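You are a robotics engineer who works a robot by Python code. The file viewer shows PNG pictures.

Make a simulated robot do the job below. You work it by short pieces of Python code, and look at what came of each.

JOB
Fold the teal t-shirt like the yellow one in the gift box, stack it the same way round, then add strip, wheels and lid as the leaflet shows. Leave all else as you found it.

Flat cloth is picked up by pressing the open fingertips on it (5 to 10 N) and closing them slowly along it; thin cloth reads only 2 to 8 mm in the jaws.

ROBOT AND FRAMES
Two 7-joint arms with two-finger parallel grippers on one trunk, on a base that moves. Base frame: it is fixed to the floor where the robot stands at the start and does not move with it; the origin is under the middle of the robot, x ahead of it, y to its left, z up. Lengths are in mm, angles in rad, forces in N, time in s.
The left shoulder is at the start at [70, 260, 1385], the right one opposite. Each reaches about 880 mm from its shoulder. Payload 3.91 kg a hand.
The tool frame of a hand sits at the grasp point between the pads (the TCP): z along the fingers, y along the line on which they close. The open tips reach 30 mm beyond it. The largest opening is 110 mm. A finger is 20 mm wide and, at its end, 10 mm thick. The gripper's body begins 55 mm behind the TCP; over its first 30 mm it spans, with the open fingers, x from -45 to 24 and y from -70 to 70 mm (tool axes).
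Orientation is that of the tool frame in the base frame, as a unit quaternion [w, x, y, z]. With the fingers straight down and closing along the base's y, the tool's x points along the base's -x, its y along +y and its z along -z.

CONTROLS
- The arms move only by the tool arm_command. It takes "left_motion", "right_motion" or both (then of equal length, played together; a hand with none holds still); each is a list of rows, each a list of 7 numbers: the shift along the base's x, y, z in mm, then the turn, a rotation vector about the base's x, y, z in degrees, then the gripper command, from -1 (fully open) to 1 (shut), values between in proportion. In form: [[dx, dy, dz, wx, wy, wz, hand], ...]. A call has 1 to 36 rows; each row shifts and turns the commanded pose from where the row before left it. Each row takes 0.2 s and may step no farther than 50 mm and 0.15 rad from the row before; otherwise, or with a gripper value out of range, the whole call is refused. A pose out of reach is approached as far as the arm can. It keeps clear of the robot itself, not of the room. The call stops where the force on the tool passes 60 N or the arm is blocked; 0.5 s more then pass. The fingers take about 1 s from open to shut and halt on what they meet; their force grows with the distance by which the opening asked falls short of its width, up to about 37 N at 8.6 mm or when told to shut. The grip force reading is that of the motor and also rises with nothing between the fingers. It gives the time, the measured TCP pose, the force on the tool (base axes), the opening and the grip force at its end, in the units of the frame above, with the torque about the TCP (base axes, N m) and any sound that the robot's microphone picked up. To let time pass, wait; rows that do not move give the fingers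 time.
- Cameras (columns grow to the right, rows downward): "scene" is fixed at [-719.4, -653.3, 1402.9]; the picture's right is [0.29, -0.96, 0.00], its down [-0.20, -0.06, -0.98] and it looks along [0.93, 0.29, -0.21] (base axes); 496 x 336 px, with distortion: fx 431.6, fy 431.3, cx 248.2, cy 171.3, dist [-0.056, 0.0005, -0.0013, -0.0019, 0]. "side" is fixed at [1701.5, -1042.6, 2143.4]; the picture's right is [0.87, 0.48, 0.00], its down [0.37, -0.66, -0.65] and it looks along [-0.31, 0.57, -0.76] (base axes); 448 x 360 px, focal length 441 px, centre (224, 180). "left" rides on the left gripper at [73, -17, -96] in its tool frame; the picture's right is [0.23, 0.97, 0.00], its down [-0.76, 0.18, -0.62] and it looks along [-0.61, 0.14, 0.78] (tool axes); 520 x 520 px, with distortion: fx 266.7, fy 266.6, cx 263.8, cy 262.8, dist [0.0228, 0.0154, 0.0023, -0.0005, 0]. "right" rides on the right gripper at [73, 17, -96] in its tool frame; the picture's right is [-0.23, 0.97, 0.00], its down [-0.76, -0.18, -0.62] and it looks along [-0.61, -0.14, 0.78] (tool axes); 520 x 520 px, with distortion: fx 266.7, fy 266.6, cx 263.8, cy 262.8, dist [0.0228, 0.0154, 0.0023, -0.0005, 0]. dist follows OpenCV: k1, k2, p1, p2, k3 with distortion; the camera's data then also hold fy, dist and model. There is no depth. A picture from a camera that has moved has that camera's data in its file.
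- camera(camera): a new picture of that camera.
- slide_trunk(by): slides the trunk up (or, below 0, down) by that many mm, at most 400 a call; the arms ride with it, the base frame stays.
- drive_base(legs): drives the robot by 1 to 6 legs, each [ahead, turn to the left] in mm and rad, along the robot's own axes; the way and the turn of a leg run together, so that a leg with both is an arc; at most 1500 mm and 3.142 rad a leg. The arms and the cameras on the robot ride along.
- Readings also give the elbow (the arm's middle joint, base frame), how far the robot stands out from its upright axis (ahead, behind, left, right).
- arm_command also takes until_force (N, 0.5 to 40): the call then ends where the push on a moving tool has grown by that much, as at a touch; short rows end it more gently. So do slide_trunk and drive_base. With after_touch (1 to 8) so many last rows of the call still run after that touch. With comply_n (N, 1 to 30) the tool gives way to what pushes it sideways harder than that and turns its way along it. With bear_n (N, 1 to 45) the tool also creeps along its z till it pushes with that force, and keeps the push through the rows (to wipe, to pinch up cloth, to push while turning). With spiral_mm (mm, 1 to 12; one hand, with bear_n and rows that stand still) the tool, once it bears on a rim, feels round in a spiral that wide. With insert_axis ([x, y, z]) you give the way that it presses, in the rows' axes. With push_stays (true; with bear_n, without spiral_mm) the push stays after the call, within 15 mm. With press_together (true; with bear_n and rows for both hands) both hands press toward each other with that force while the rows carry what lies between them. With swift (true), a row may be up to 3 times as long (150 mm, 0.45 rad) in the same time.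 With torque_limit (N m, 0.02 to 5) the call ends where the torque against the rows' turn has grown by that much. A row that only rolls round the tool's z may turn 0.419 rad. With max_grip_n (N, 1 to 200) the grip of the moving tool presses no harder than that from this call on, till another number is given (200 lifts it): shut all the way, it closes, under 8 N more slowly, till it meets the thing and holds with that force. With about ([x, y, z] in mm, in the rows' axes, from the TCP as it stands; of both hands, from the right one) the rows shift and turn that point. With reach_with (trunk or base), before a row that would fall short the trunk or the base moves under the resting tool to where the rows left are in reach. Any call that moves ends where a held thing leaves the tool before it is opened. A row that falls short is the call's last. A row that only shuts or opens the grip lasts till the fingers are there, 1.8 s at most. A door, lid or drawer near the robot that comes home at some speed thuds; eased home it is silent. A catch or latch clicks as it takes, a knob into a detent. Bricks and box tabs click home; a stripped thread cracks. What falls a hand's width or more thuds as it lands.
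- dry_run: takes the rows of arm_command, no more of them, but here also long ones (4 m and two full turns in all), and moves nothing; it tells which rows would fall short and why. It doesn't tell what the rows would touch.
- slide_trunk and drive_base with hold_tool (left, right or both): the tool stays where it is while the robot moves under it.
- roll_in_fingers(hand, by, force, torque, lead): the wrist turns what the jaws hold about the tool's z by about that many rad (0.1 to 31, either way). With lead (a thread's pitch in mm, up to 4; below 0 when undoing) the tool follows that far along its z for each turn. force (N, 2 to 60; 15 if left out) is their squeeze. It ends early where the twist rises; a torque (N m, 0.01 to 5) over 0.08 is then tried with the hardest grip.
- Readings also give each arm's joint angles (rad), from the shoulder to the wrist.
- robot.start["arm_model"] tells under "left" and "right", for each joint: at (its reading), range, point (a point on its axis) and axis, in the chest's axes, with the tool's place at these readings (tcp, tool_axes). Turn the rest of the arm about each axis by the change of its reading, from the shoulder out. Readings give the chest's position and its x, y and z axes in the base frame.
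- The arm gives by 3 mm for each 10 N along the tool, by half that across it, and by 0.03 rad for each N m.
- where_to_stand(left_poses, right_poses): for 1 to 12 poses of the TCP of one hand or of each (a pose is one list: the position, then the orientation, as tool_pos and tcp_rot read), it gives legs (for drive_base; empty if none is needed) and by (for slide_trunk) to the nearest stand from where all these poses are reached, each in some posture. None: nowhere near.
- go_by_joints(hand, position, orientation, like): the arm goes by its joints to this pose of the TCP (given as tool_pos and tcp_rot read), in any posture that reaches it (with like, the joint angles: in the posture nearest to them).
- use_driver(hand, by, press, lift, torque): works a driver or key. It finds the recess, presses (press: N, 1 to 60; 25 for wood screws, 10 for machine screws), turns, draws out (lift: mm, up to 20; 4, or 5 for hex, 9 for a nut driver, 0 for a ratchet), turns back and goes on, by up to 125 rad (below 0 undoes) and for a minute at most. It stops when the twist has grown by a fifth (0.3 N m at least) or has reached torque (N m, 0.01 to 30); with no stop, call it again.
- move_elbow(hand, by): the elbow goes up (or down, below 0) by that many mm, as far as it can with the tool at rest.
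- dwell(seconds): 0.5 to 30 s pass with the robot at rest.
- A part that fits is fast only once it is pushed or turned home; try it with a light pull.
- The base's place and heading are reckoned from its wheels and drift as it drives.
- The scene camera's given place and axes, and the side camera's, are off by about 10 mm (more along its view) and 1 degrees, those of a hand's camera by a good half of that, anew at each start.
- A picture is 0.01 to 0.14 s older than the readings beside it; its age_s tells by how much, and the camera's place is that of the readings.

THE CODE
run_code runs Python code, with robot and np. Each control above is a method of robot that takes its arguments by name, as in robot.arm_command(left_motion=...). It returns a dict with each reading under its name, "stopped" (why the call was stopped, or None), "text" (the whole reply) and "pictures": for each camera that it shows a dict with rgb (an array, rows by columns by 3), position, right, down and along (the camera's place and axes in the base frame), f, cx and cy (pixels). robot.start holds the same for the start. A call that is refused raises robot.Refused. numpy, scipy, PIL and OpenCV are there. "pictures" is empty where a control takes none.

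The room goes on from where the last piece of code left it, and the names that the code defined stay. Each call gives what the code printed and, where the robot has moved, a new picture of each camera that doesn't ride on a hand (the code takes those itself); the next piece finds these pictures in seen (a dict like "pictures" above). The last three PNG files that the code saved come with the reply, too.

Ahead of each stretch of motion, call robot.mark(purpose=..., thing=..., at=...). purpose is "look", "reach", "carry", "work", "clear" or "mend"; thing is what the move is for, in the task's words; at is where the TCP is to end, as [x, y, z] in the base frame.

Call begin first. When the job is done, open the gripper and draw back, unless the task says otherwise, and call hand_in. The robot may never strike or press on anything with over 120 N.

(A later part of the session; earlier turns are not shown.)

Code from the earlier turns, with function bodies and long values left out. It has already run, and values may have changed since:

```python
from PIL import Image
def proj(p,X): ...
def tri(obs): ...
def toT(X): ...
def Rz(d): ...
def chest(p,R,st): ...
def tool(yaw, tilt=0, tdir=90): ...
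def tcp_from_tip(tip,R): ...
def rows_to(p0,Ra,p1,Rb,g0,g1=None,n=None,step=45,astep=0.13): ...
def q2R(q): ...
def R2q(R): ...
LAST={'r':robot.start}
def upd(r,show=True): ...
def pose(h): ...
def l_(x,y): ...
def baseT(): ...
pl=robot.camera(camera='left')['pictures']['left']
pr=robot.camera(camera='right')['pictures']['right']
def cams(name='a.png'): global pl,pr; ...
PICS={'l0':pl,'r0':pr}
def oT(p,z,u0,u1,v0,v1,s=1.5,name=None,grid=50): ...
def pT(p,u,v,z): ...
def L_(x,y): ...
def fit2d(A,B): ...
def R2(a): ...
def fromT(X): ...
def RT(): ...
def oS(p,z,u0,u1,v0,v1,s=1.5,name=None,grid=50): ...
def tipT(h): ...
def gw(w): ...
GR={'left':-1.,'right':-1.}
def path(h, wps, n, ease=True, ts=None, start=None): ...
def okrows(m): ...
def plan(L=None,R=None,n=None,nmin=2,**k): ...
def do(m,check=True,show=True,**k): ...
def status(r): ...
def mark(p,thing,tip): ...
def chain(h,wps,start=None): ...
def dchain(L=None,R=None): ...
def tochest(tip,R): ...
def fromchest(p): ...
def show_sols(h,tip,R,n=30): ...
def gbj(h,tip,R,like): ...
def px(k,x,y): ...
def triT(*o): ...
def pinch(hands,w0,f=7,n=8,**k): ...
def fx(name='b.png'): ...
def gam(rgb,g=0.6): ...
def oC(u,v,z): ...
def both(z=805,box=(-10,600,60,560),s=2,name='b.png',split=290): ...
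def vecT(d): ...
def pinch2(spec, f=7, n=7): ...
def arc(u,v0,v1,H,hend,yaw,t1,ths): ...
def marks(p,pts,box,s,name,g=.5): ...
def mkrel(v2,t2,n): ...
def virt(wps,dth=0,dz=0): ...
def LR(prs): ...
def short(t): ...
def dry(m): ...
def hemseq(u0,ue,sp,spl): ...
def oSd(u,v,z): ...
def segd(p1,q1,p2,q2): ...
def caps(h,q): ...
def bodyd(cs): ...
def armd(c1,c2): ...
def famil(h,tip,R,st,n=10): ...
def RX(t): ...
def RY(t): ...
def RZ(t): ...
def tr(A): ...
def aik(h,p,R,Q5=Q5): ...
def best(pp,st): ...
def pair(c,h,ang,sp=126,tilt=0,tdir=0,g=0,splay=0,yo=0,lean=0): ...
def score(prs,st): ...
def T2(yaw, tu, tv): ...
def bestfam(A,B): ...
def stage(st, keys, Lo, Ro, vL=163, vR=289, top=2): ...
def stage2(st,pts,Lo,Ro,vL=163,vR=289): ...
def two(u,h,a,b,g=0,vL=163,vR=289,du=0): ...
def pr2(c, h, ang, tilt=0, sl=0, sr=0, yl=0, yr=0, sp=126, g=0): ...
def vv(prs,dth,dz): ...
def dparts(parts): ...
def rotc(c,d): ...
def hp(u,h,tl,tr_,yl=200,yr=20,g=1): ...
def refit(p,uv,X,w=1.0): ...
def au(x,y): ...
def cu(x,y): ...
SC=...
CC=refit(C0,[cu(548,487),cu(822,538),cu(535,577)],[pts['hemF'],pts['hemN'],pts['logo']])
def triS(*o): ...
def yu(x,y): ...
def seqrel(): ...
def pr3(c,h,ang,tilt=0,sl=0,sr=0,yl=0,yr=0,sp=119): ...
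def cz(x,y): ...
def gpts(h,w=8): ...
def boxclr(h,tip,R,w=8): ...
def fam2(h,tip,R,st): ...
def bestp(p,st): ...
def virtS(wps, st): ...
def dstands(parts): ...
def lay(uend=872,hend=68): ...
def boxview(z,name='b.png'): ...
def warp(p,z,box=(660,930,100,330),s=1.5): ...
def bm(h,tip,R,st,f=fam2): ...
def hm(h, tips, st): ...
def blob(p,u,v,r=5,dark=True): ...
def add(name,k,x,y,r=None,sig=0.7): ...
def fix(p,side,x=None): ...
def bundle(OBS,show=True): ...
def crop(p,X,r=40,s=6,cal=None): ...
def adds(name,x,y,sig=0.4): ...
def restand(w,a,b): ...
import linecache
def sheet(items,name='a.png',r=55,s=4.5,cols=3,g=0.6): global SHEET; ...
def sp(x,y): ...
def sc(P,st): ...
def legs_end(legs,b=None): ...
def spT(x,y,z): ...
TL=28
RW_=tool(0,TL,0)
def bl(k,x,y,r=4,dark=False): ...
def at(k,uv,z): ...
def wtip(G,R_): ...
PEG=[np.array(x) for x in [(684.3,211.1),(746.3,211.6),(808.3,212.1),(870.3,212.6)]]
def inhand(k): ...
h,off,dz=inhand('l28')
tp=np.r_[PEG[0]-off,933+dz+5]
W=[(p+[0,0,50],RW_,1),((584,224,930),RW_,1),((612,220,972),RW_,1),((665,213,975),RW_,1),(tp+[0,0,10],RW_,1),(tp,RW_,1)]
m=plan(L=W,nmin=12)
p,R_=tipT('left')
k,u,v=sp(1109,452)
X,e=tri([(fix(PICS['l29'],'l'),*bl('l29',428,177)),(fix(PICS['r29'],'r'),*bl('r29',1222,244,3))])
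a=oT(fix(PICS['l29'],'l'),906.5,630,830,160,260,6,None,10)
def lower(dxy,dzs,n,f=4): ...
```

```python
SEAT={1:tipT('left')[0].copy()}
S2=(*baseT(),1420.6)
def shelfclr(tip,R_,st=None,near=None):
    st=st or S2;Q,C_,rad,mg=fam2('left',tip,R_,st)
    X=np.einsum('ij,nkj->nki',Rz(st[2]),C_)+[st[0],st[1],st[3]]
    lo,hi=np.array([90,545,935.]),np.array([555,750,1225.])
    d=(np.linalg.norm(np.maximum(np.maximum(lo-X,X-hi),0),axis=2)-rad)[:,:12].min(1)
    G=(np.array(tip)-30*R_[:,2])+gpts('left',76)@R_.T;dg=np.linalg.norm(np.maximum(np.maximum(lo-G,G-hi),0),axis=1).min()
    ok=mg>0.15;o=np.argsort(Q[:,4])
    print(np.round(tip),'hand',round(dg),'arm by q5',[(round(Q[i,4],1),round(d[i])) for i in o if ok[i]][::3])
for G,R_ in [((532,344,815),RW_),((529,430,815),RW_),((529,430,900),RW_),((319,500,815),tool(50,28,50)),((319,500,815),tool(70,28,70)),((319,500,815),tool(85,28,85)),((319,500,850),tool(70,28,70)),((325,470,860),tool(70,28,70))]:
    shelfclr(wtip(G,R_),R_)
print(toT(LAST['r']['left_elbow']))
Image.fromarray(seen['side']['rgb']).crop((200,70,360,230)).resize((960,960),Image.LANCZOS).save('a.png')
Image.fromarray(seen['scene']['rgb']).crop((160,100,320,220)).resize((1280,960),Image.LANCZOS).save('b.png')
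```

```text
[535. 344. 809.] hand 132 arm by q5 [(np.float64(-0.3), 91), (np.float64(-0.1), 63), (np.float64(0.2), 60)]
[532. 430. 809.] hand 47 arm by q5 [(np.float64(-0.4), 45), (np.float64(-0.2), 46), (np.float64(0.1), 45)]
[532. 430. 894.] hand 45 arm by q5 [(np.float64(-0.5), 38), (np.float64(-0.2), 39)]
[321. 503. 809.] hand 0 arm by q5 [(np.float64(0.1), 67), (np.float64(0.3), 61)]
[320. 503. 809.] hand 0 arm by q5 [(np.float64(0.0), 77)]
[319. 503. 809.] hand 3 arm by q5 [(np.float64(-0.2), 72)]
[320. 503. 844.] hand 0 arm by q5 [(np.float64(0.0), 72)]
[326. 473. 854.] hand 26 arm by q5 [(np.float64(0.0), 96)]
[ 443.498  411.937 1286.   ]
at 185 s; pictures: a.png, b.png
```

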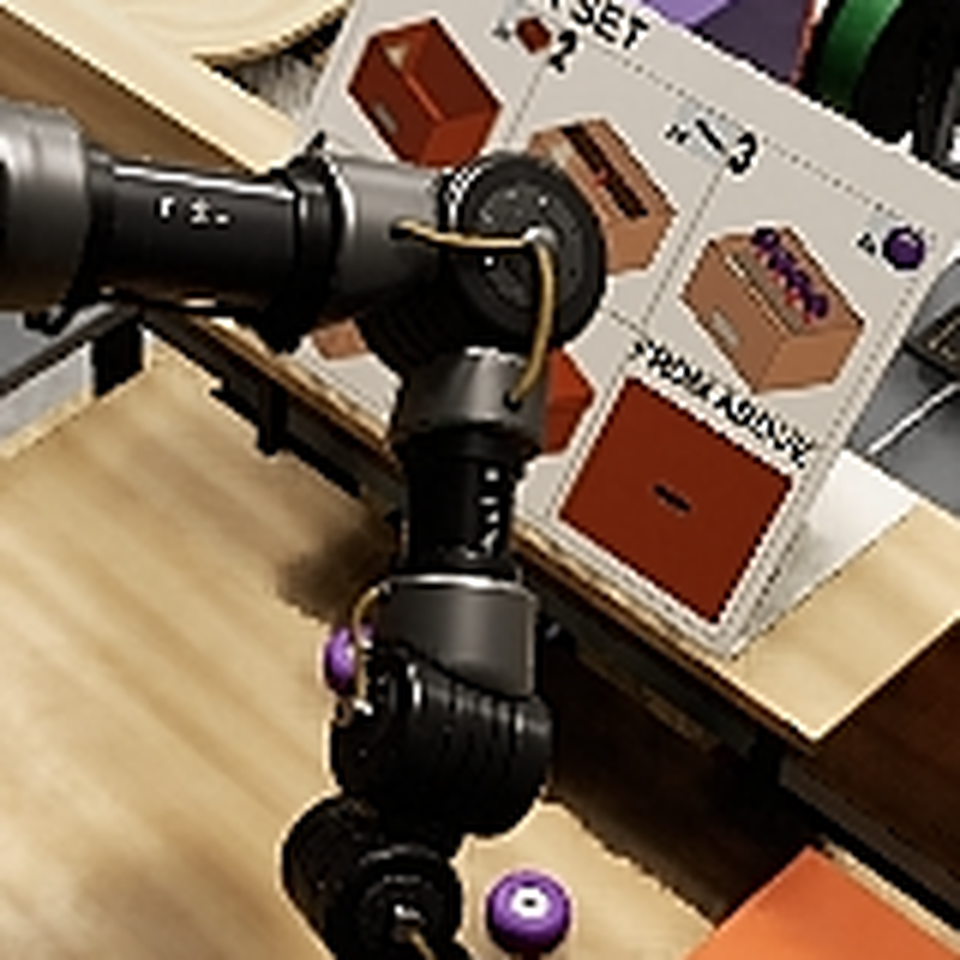

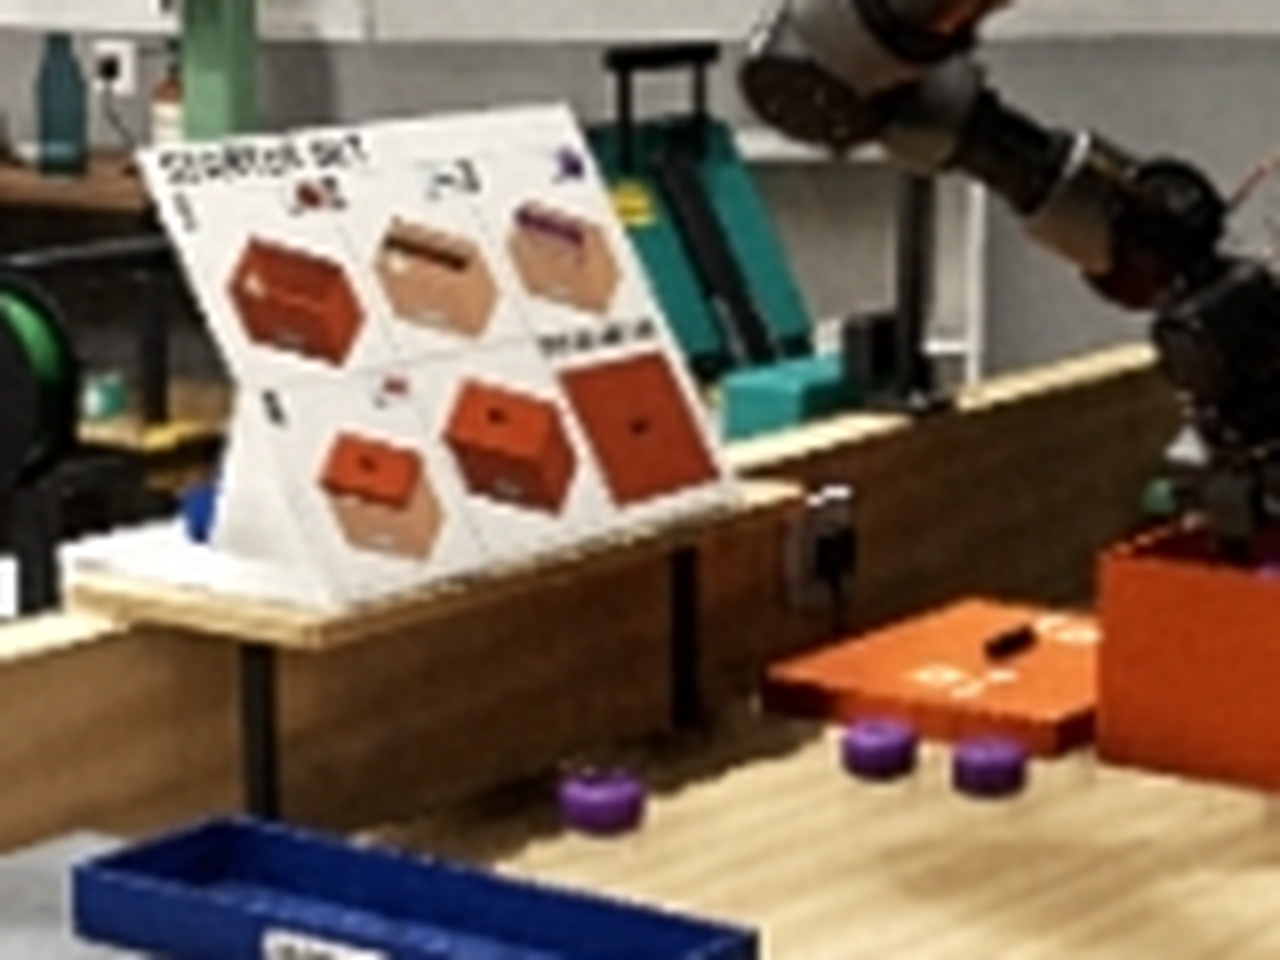

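```python
g=gw(72)
def release(thing):
    p=tipT('left')[0];mark('clear',thing,p+[0,0,50])
    do({'left_motion':[[0,0,0,0,0,0,g]]},check=False,show=False);return p
p=release('wheel')
G=np.array([531.7,343.5,815]);t=wtip(G,RW_);mark('reach','wheel',t)
W=[(p+[-1,0,35],RW_,g),((665,228,970),RW_,g),((600,285,968),RW_,g),((545,335,900),RW_,g),(t+[0,0,38],RW_,g),(t,RW_,g)]
print([boxclr('left',w[0],w[1],72) for w in W])
m=plan(L=W,nmin=12);m['left_motion']+=[[0,0,0,0,0,0,g],[0,0,0,0,0,0,1]][1:]
r=do(m)
cams();PICS['l31'],PICS['r31']=pl,pr
```

```text
[40, 26, 37, 81, 77, 66]
dry: 13 rows; every row is in reach
t 189.2 stopped: None base [ 370.9 -169.9   31. ] chest z 1421.6
  left tip [535.6 343.5 808.6] F_T [-0.4 -0.7 -0.3] w 50.8 g 37.2 q [ 0.87  0.98 -2.07  1.68  0.06 -0.39 -1.83]
  right tip [ 790.2   70.8 1122.6] F_T [ 0.  -0.1  0.4] w 80.4 g 0.0 q [ 1.79  0.26 -2.    2.03 -0.81 -0.24  2.  ]
at 189 s; pictures: scene, side, a.png
```

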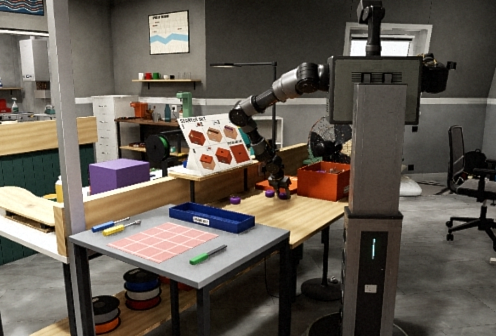

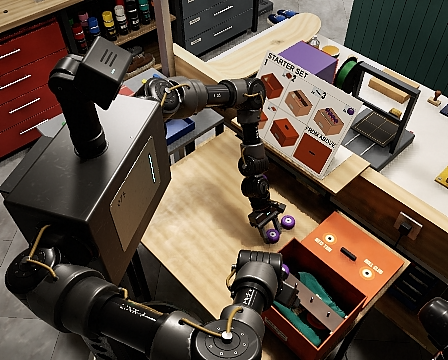

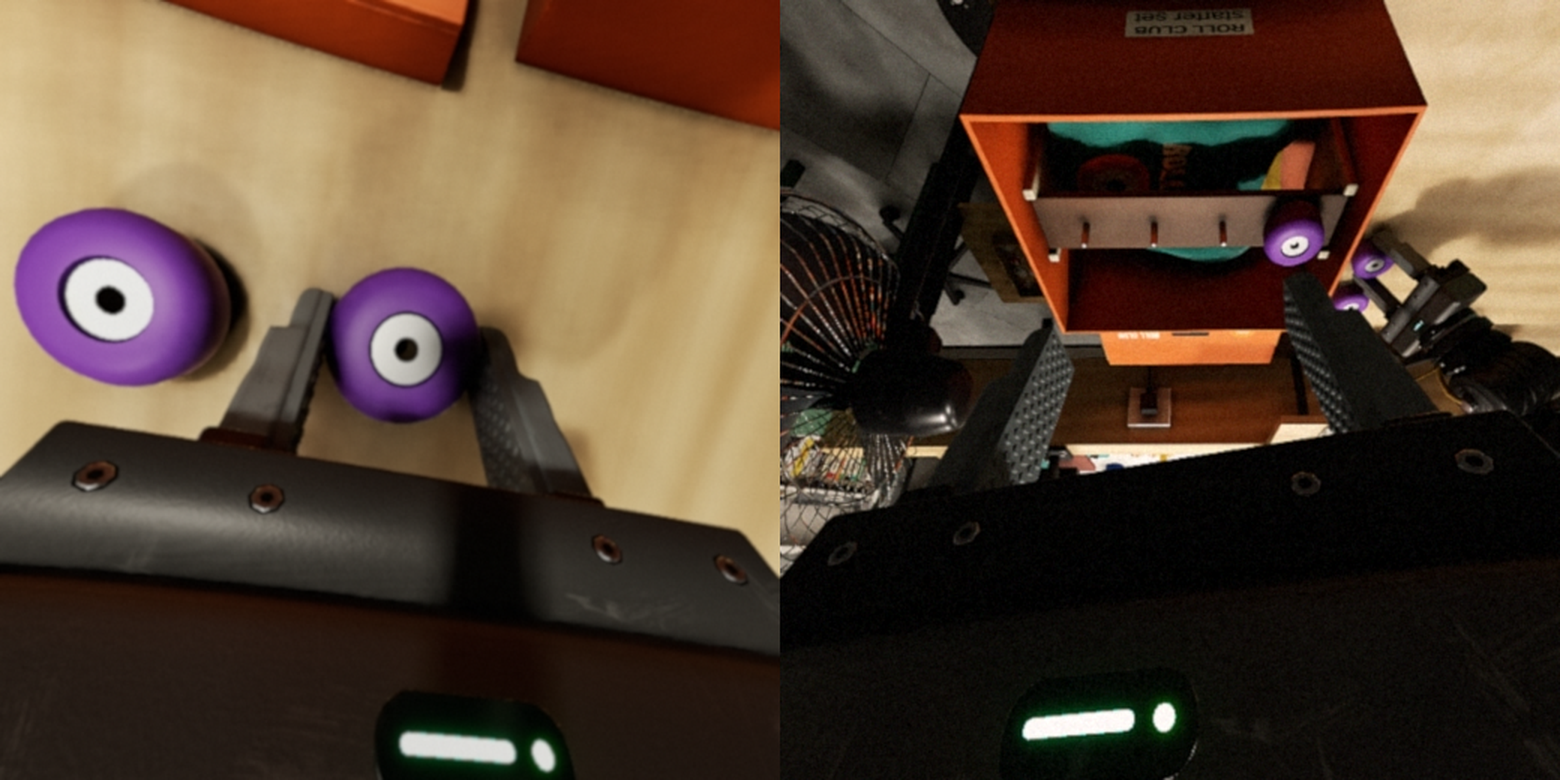

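```python
h,off,dz=inhand('l31');print(h,off,dz)
W2c=at('l31',bl('l31',110,299,16,True),829.5);print('w2',W2c)
print('peg2 from l30',at('l30',bl('l30',444,145,5),933.3))
tp=np.r_[PEG[1]+[0.3,0.1]-off,933+dz+5];print(tp)
mark('carry','wheel',np.r_[tp[:2],908+dz])
p=tipT('left')[0]
W=[(p+[0,-2,45],RW_,1),((555,320,920),RW_,1),((605,275,972),RW_,1),((715,220,973),RW_,1),(tp+[0,0,10],RW_,1),(tp,RW_,1)]
m=plan(L=W,nmin=13);r=do(m)
cams();PICS['l32'],PICS['r32']=pl,pr
p=tipT('left')[0]
print('hole',at('l32',bl('l32',407,349,14,True),p[2]+28.5-dz))
uv=proj(fix(pl,'l'),np.array([fromT(np.r_[PEG[2],933.3])]))[0];print('peg3',at('l32',blob(pl,*uv,5,False)[:2],933.3))
sheet([('l32',(270,234)),('r32',[746,211,940])],'b.png',r=60,s=6,cols=2,g=0.6)
```

```text
(np.float64(270.60228021073425), np.float64(232.80585281527823)) [-3.975  1.504] 7.584472603533982
w2 [528.8 430.2 829.5]
rough l30 444 145
peg2 from l30 [745.9 211.8 933.3]
[750.575 210.196 945.584]
dry: 13 rows; every row is in reach
t 192.3 stopped: None base [ 370.9 -169.9   31. ] chest z 1421.4
  left tip [750.2 210.6 945.7] F_T [-0.7 -0.7 -1. ] w 50.8 g 36.9 q [ 1.28  0.52 -1.95  1.83 -0.66 -0.66 -1.07]
  right tip [ 789.8   71.1 1122.7] F_T [0.2 0.4 0.1] w 80.4 g 0.0 q [ 1.79  0.26 -2.    2.03 -0.81 -0.24  2.  ]
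hole [746.3 212.3 966.6]
peg3 [808.  212.3 933.3]
at 192 s; pictures: scene, side, a.png, b.png
```

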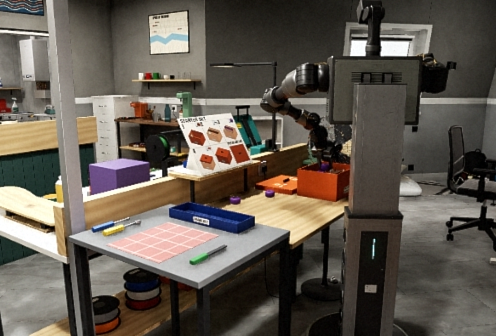

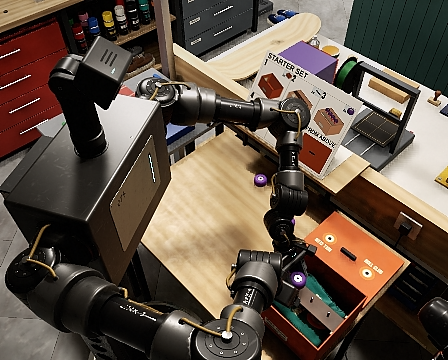

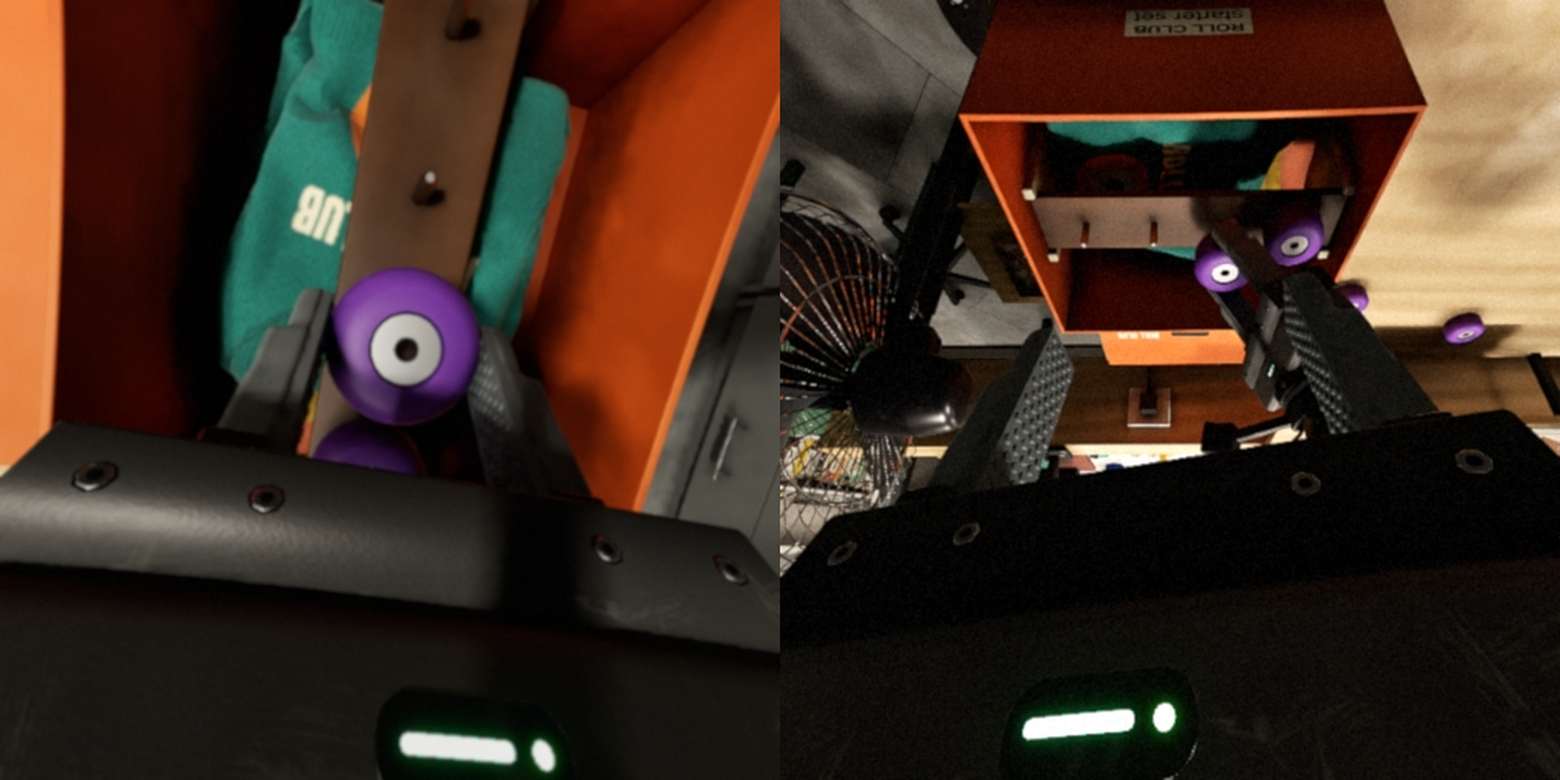

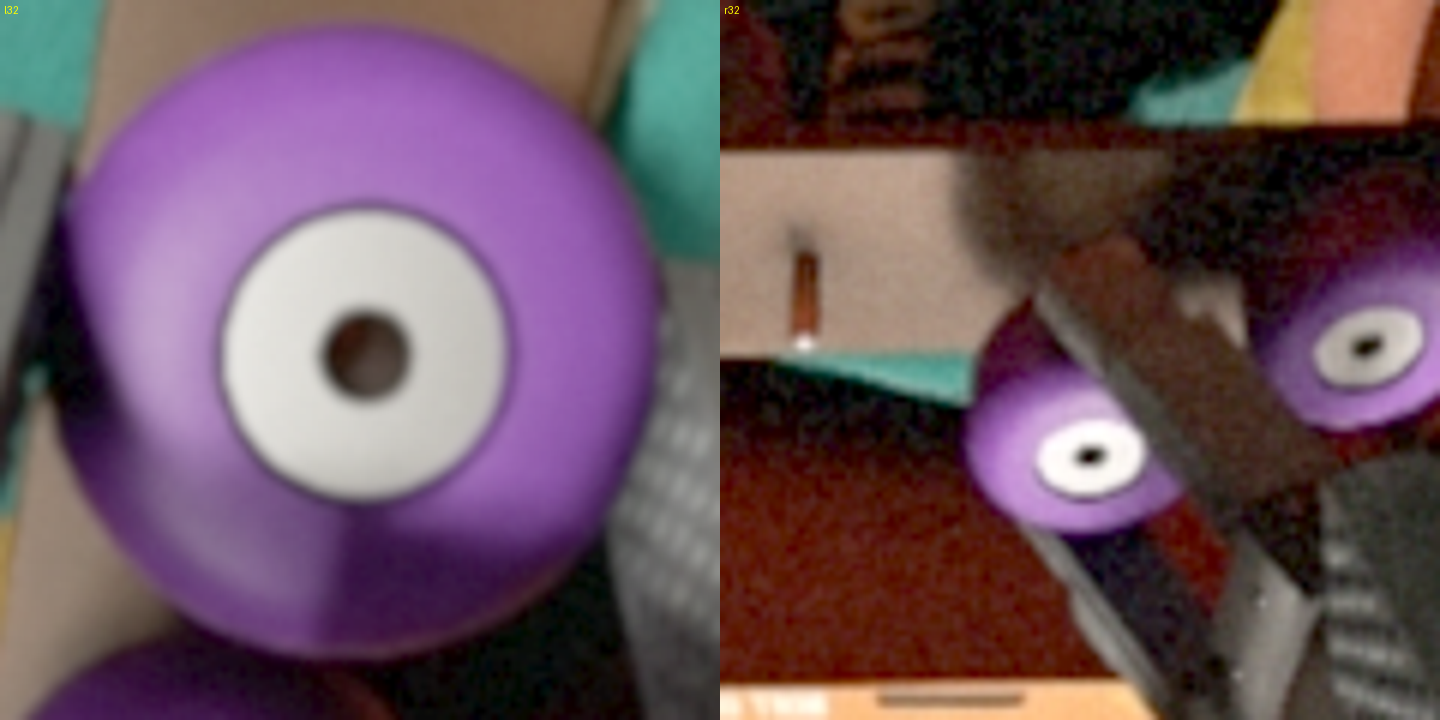

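```python
r=lower((0.1,-0.1),-34,8)
cams();PICS['l33'],PICS['r33']=pl,pr
sheet([('l33',(270,234)),('r33',[746,211,920])],'b.png',r=60,s=6,cols=2,g=0.6)
```

```text
t 194.8 stopped: stopped in row 9 (left hand): the force on the tool changed by as much as was asked; the commanded pose now lies on the row's line, as far along as the tool got base [ 371.  -169.9   31. ] chest z 1421.3
  left tip [750.7 210.1 915.8] F_T [-0.2 -0.3 -1.3] w 50.8 g 36.9 q [ 1.22  0.5  -1.96  1.75 -0.58 -0.66 -1.15]
  right tip [ 790.3   70.8 1122.4] F_T [-0.4  0.6  0.3] w 80.4 g 0.0 q [ 1.79  0.26 -2.    2.03 -0.81 -0.24  2.  ]
at 195 s; pictures: scene, side, a.png, b.png
```

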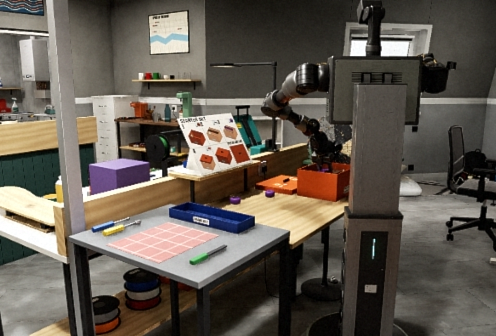

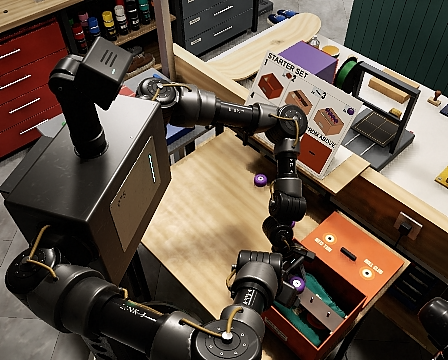

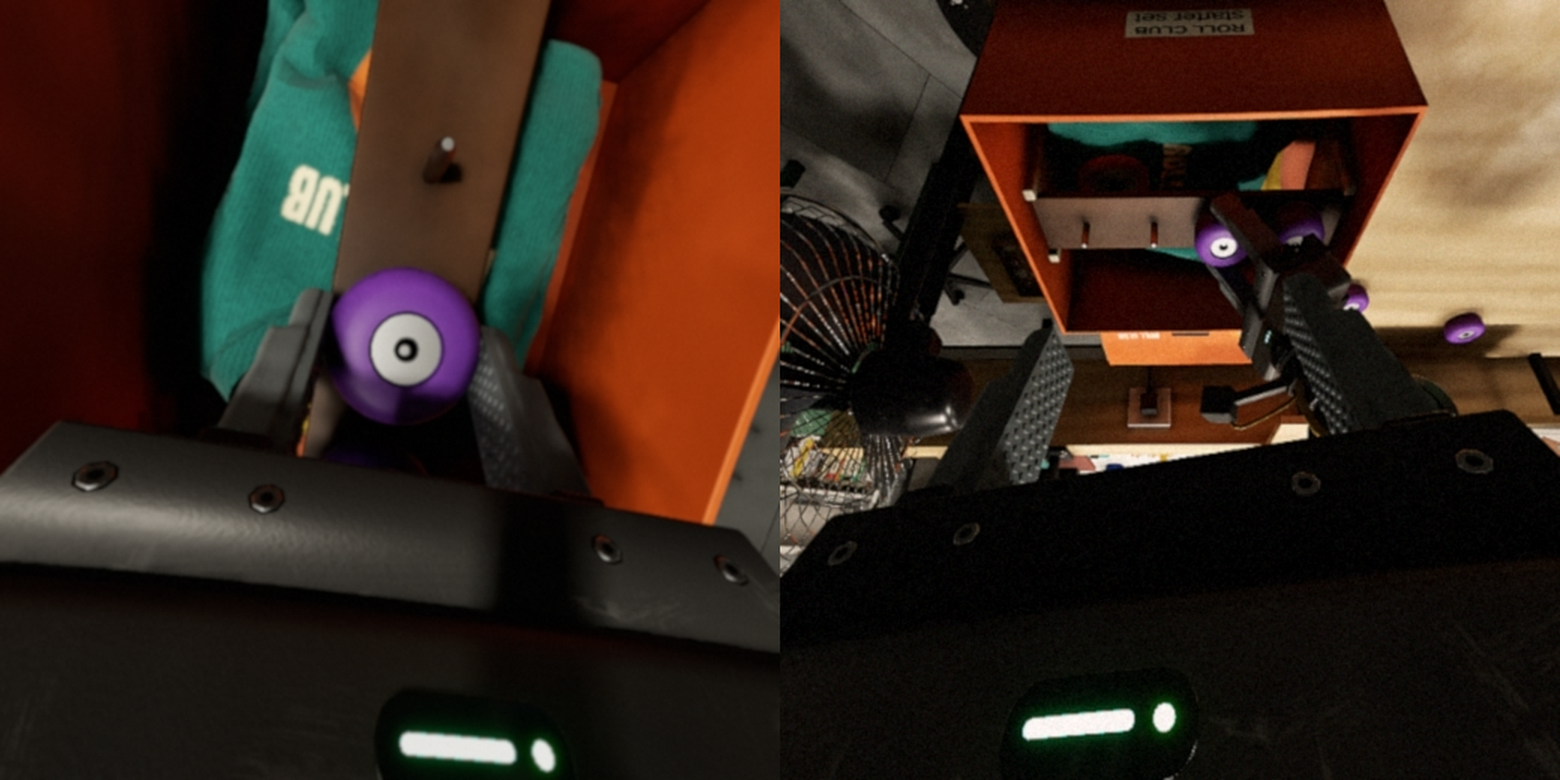

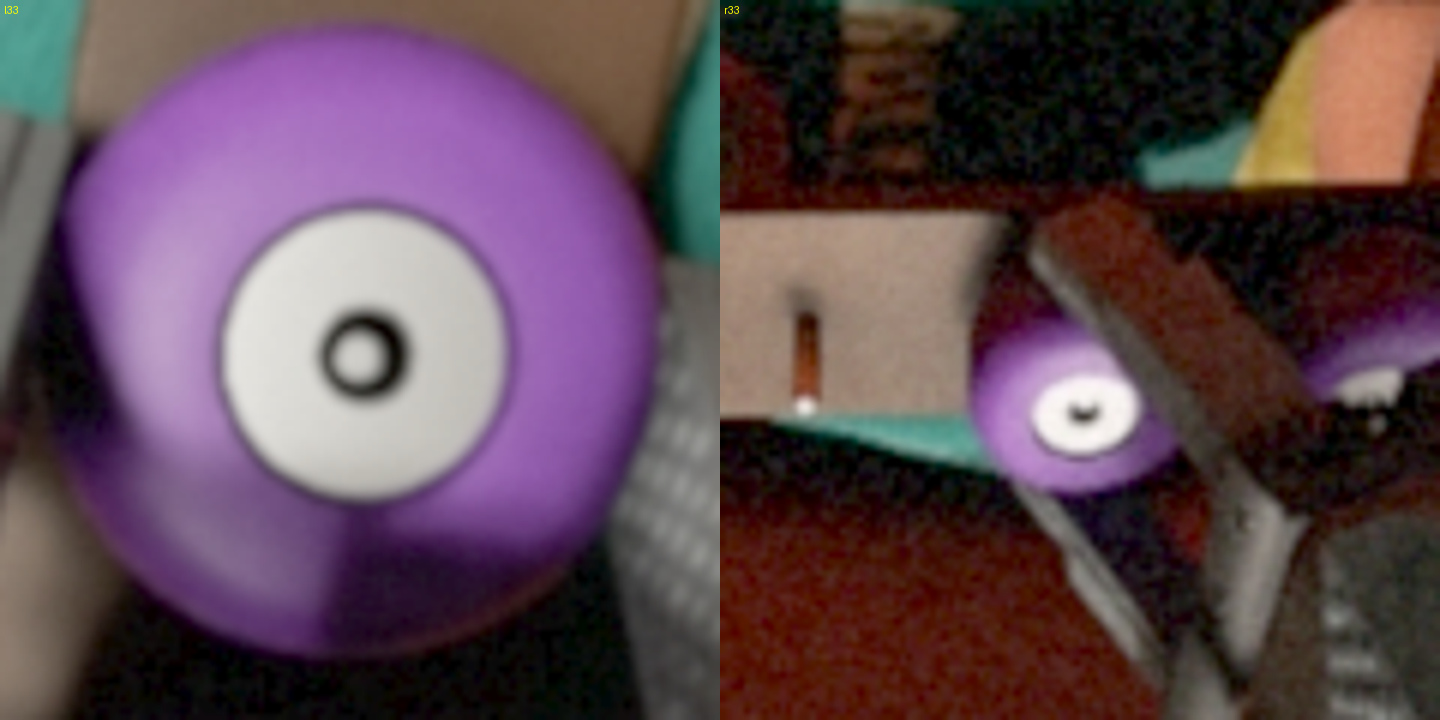

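```python
X,e=tri([(SC,336.2,193.2),(CC,259.5,160.4)]);print('shelf right corner',toT(X).round(),e,'left',pT(CC,198.9,178,toT(X)[2]))
R2=tool(18,TL,18);G=np.array([528.6,429,815]);t=wtip(G,R2);shelfclr(t,R2);shelfclr(t+[0,0,40],R2)
p=release('wheel');mark('reach','wheel',t)
W=[(p+[-1,0,35],RW_,g),((722,232,972),tool(2,TL,2),g),((610,335,968),tool(10,TL,10),g),((545,412,895),R2,g),(t+[0,0,38],R2,g),(t,R2,g)]
print([boxclr('left',w[0],w[1],72) for w in W])
m=plan(L=W,nmin=14);m['left_motion']+=[[0,0,0,0,0,0,1]]
r=do(m);print(toT(LAST['r']['left_elbow']))
cams();PICS['l34'],PICS['r34']=pl,pr
```

```text
shelf right corner [631. 556. 970.] [1.0, 0.6] left [ 91.  548.6 969.9]
[532. 430. 809.] hand 60 arm by q5 [(np.float64(-0.3), 75), (np.float64(-0.1), 61), (np.float64(0.2), 61)]
[532. 430. 849.] hand 54 arm by q5 [(np.float64(-0.3), 69), (np.float64(-0.1), 61)]
Traceback (most recent call last):
  File "code113", line 3, in <module>
    p=release('wheel');mark('reach','wheel',t)
  File "code110", line 3, in release
    p=tipT('left')[0];mark('clear',thing,p+[0,0,50])
                      ~~~~^^^^^^^^^^^^^^^^^^^^^^^^^^
  File "code13", line 56, in mark
    def mark(p,thing,tip): robot.mark(purpose=p,thing=thing,at=[round(float(x)) for x in fromT(np.array(tip,float)+[0,0,30])])
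                                                                                         ~~~~~^^^^^^^^^^^^^^^^^^^^^^^^^^^^^^
  File "code13", line 11, in fromT
    def fromT(X): return np.r_[TO+R2(TA)@np.array(X[:2],float),X[2]]
                                  ~~^^^^
TypeError: 'numpy.ndarray' object is not callable
at 195 s; pictures: none, as the robot has not moved
```

```python
src=[l for l in linecache.getlines('code13') if l.startswith('def R2(')];print(src)
if src: exec(src[0])
print(fromT(toT(np.array([1.,2,3]))),tipT('left')[0])
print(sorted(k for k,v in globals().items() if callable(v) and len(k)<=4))
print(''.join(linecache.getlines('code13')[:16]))
```

```text
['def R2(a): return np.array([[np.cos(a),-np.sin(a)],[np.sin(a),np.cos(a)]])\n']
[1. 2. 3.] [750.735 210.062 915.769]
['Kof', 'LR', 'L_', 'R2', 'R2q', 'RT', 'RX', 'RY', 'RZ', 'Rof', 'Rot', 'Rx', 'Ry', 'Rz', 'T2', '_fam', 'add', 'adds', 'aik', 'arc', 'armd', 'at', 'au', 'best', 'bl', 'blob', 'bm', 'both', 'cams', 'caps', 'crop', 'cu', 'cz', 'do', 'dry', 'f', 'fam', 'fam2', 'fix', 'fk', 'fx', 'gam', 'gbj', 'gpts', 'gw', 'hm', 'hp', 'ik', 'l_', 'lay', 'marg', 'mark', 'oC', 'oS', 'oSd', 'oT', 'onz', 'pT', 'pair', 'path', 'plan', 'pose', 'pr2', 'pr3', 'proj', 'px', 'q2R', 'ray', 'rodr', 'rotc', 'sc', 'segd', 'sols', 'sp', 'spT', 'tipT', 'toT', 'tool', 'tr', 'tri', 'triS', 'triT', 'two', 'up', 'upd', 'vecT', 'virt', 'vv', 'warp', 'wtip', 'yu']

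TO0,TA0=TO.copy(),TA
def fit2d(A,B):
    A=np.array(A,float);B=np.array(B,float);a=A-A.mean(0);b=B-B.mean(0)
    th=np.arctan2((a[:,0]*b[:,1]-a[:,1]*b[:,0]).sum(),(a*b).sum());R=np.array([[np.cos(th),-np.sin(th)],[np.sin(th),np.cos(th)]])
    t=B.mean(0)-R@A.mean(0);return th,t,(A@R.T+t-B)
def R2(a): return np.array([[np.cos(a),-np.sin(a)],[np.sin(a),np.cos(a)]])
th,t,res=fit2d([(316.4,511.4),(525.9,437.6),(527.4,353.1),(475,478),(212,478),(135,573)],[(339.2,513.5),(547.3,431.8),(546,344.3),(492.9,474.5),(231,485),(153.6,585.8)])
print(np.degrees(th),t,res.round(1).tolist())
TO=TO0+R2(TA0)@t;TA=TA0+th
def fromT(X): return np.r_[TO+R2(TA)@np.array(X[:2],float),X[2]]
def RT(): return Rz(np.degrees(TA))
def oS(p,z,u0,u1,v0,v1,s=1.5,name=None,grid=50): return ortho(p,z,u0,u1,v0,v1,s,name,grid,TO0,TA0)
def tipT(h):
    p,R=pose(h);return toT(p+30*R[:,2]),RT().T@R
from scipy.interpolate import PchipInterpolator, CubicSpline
at 195 s; pictures: none, as the robot has not moved
```

```python
RW2=tool(18,TL,18);G=np.array([528.6,429,815]);t=wtip(G,RW2);g=gw(72)
p=release('wheel');mark('reach','wheel',t)
W=[(p+[-1,0,35],RW_,g),((722,232,972),tool(2,TL,2),g),((610,335,968),tool(10,TL,10),g),((545,412,895),RW2,g),(t+[0,0,38],RW2,g),(t,RW2,g)]
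print([boxclr('left',w[0],w[1],72) for w in W])
m=plan(L=W,nmin=14);m['left_motion']+=[[0,0,0,0,0,0,1]]
r=do(m);print(toT(LAST['r']['left_elbow']))
cams();PICS['l34'],PICS['r34']=pl,pr
```

```text
[59, 47, 28, 77, 98, 98]
dry: 15 rows; every row is in reach
t 200.0 stopped: None base [ 370.9 -169.9   31. ] chest z 1421.5
  left tip [531.6 430.  808.3] F_T [-0.5 -0.8 -0.1] w 50.2 g 37.3 q [ 0.9   1.01 -2.05  1.54  0.02 -0.37 -1.54]
  right tip [ 790.2   70.9 1122.6] F_T [0.3 0.1 0. ] w 80.4 g 0.1 q [ 1.79  0.26 -2.    2.03 -0.81 -0.24  2.  ]
[ 278.987  437.476 1270.   ]
at 200 s; pictures: scene, side, a.png
```

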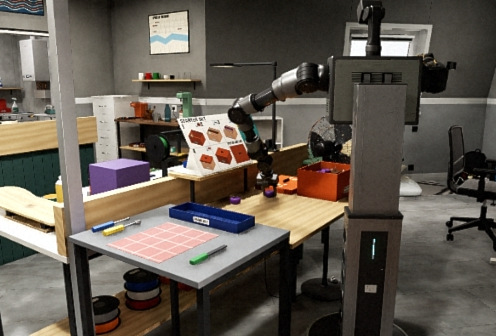

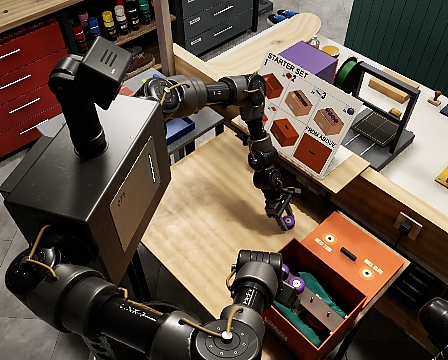

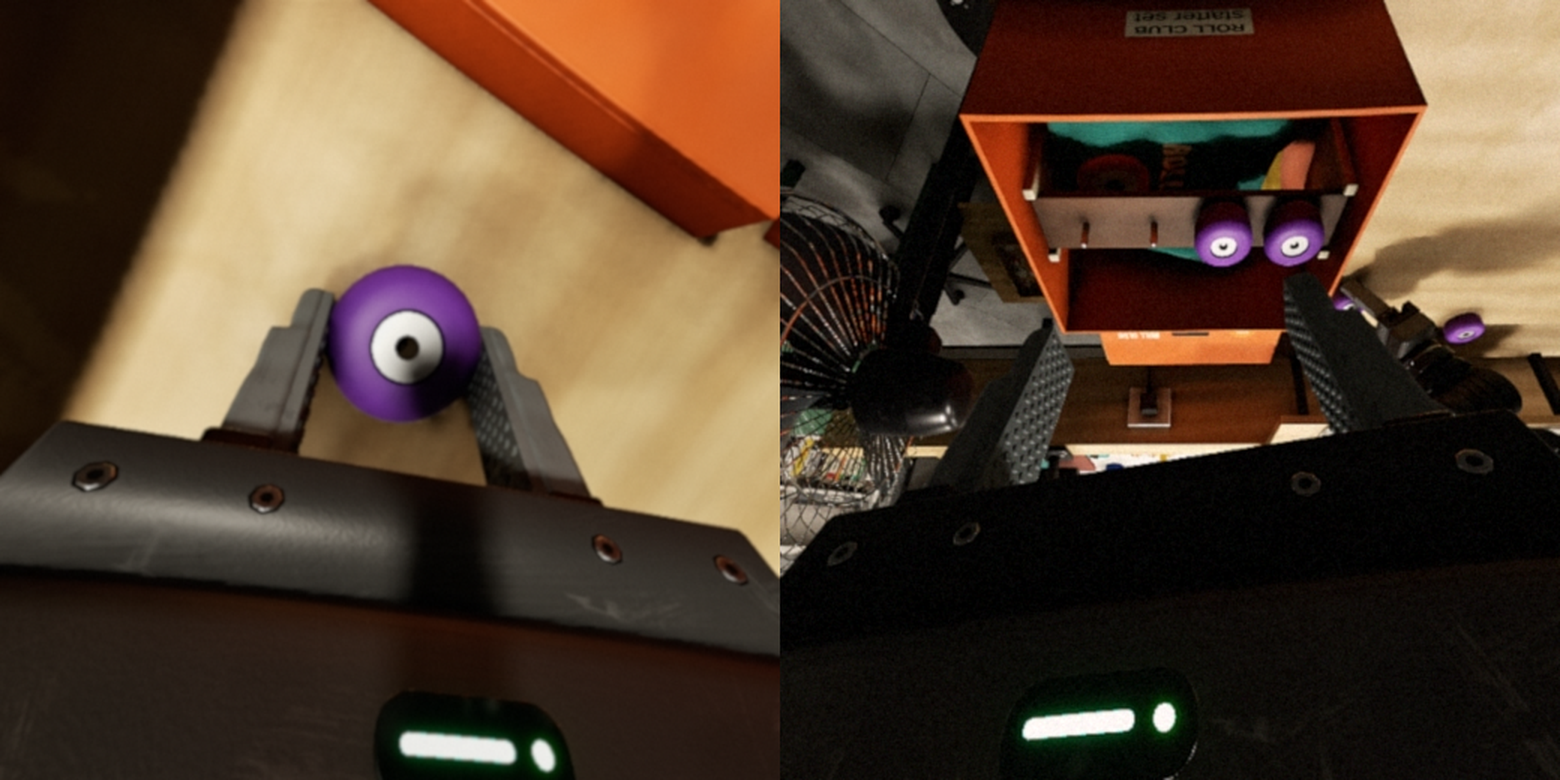

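```python
def inhand2(k,xy,Rto):
    h=bl(k,*xy,14,True);p,R_=tipT('left');c=at(k,h,829.5);o=Rto@R_.T@(c-p);return h,o[:2],p[2]-801
h,off,dz=inhand2('l34',(408,347),RW_);print(h,off,dz)
tp=np.r_[PEG[2]+[0.1,-0.1]-off,933+dz+5];print(tp)
mark('carry','wheel',np.r_[tp[:2],908+dz])
p=tipT('left')[0]
W=[(p+[0,-3,45],RW2,1),((560,395,915),tool(15,TL,15),1),((630,330,974),tool(8,TL,8),1),((775,226,975),RW_,1),(tp+[0,0,10],RW_,1),(tp,RW_,1)]
m=plan(L=W,nmin=15);r=do(m)
cams();PICS['l35'],PICS['r35']=pl,pr
p=tipT('left')[0]
print('hole',at('l35',bl('l35',408,347,14,True),p[2]+28.5-dz))
uv=proj(fix(pl,'l'),np.array([fromT(np.r_[PEG[3],933.3])]))[0];print('peg4',at('l35',blob(pl,*uv,5,False)[:2],933.3),'peg3 in l33',at('l33',bl('l33',447,144,7),933.3))
sheet([('l35',(270,234)),('r35',[808,211,940])],'b.png',r=60,s=6,cols=2,g=0.6)
```

```text
rough l34 408 347
(271.8333333333333, 231.16666666666666) [-2.922  1.321] 7.271602010869742
[811.322 210.679 945.272]
dry: 15 rows; every row is in reach
t 203.6 stopped: None base [ 370.9 -169.9   31. ] chest z 1420.8
  left tip [810.8 210.3 945.3] F_T [-0.6 -0.9 -1.1] w 50.2 g 37.5 q [ 1.28  0.4  -1.9   1.61 -0.69 -0.54 -1.1 ]
  right tip [ 790.2   70.8 1122.6] F_T [0.2 0.2 0.3] w 80.4 g 0.1 q [ 1.79  0.26 -2.    2.03 -0.81 -0.24  2.  ]
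hole [807.8 211.8 966.5]
peg4 [870.4 212.8 933.3] peg3 in l33 [808.3 212.5 933.3]
at 204 s; pictures: scene, side, a.png, b.png
```

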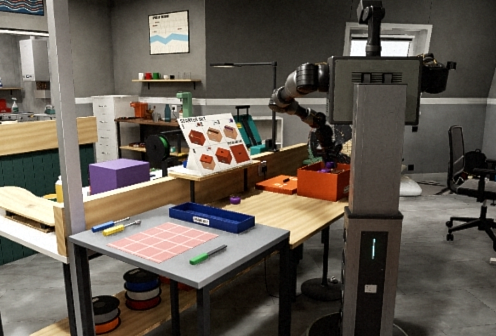

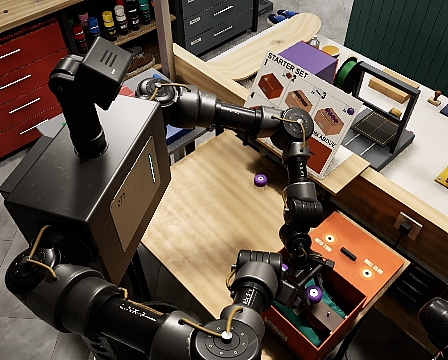

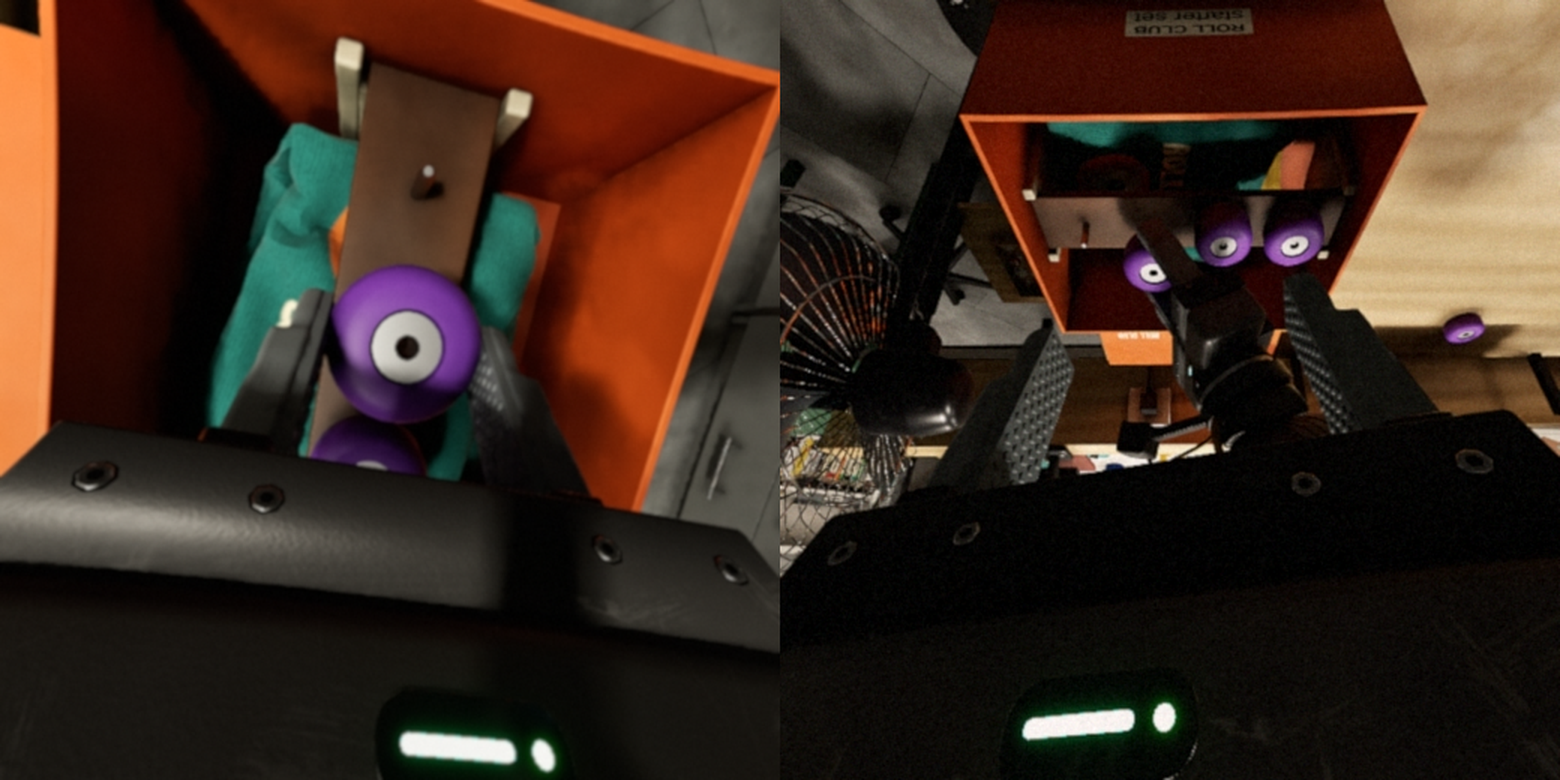

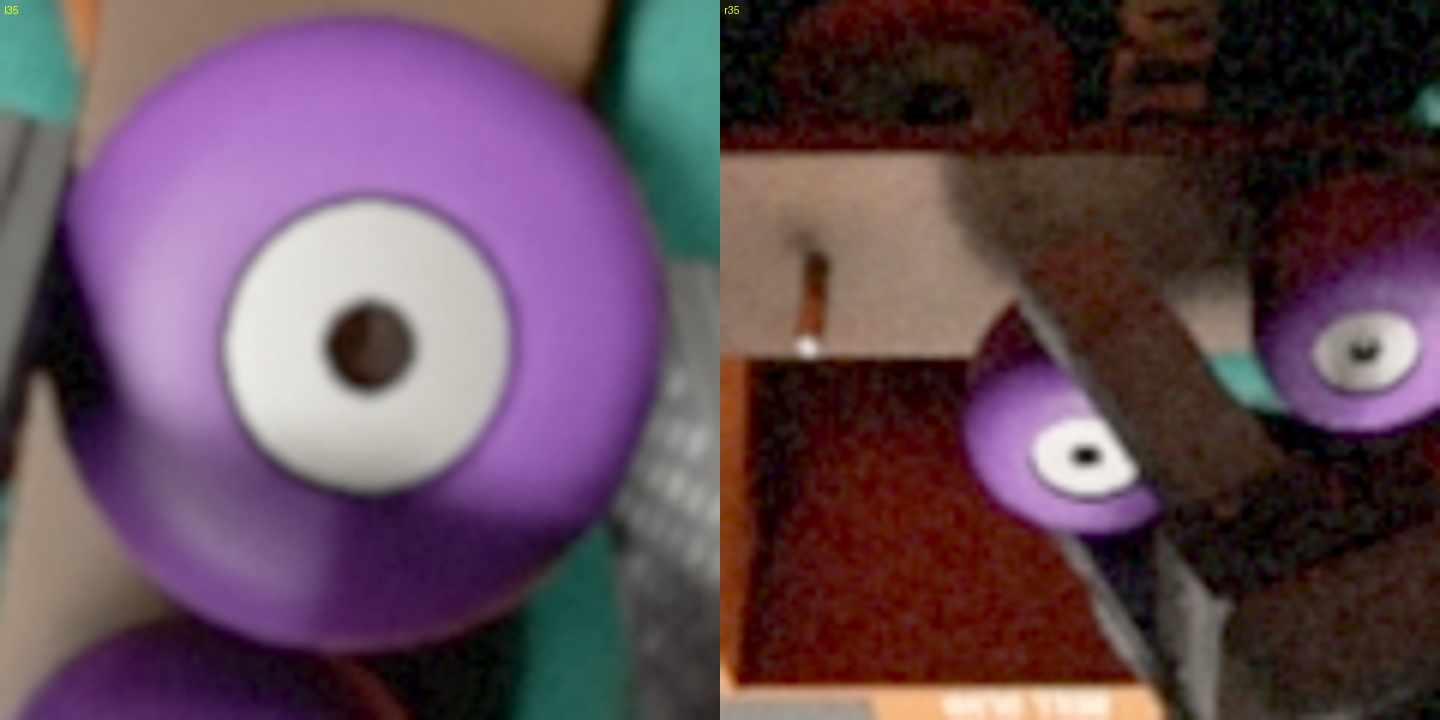

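```python
r=lower((0.4,0.4),-34,8)
cams();PICS['l36'],PICS['r36']=pl,pr
sheet([('l36',(270,234)),('r34',[620,550,965]),('r34',[319,500,829])],'b.png',r=60,s=4.2,cols=3,g=0.6)
```

```text
t 206.2 stopped: stopped in row 9 (left hand): the force on the tool changed by as much as was asked; the commanded pose now lies on the row's line, as far along as the tool got base [ 370.9 -169.9   31. ] chest z 1420.7
  left tip [811.5 210.6 915.2] F_T [-0.9 -0.8  0. ] w 50.2 g 37.0 q [ 1.23  0.39 -1.92  1.54 -0.6  -0.54 -1.18]
  right tip [ 790.1   70.6 1122.5] F_T [-0.2 -0.2  0. ] w 80.4 g 0.1 q [ 1.79  0.26 -2.    2.03 -0.81 -0.24  2.  ]
at 206 s; pictures: scene, side, a.png, b.png
```

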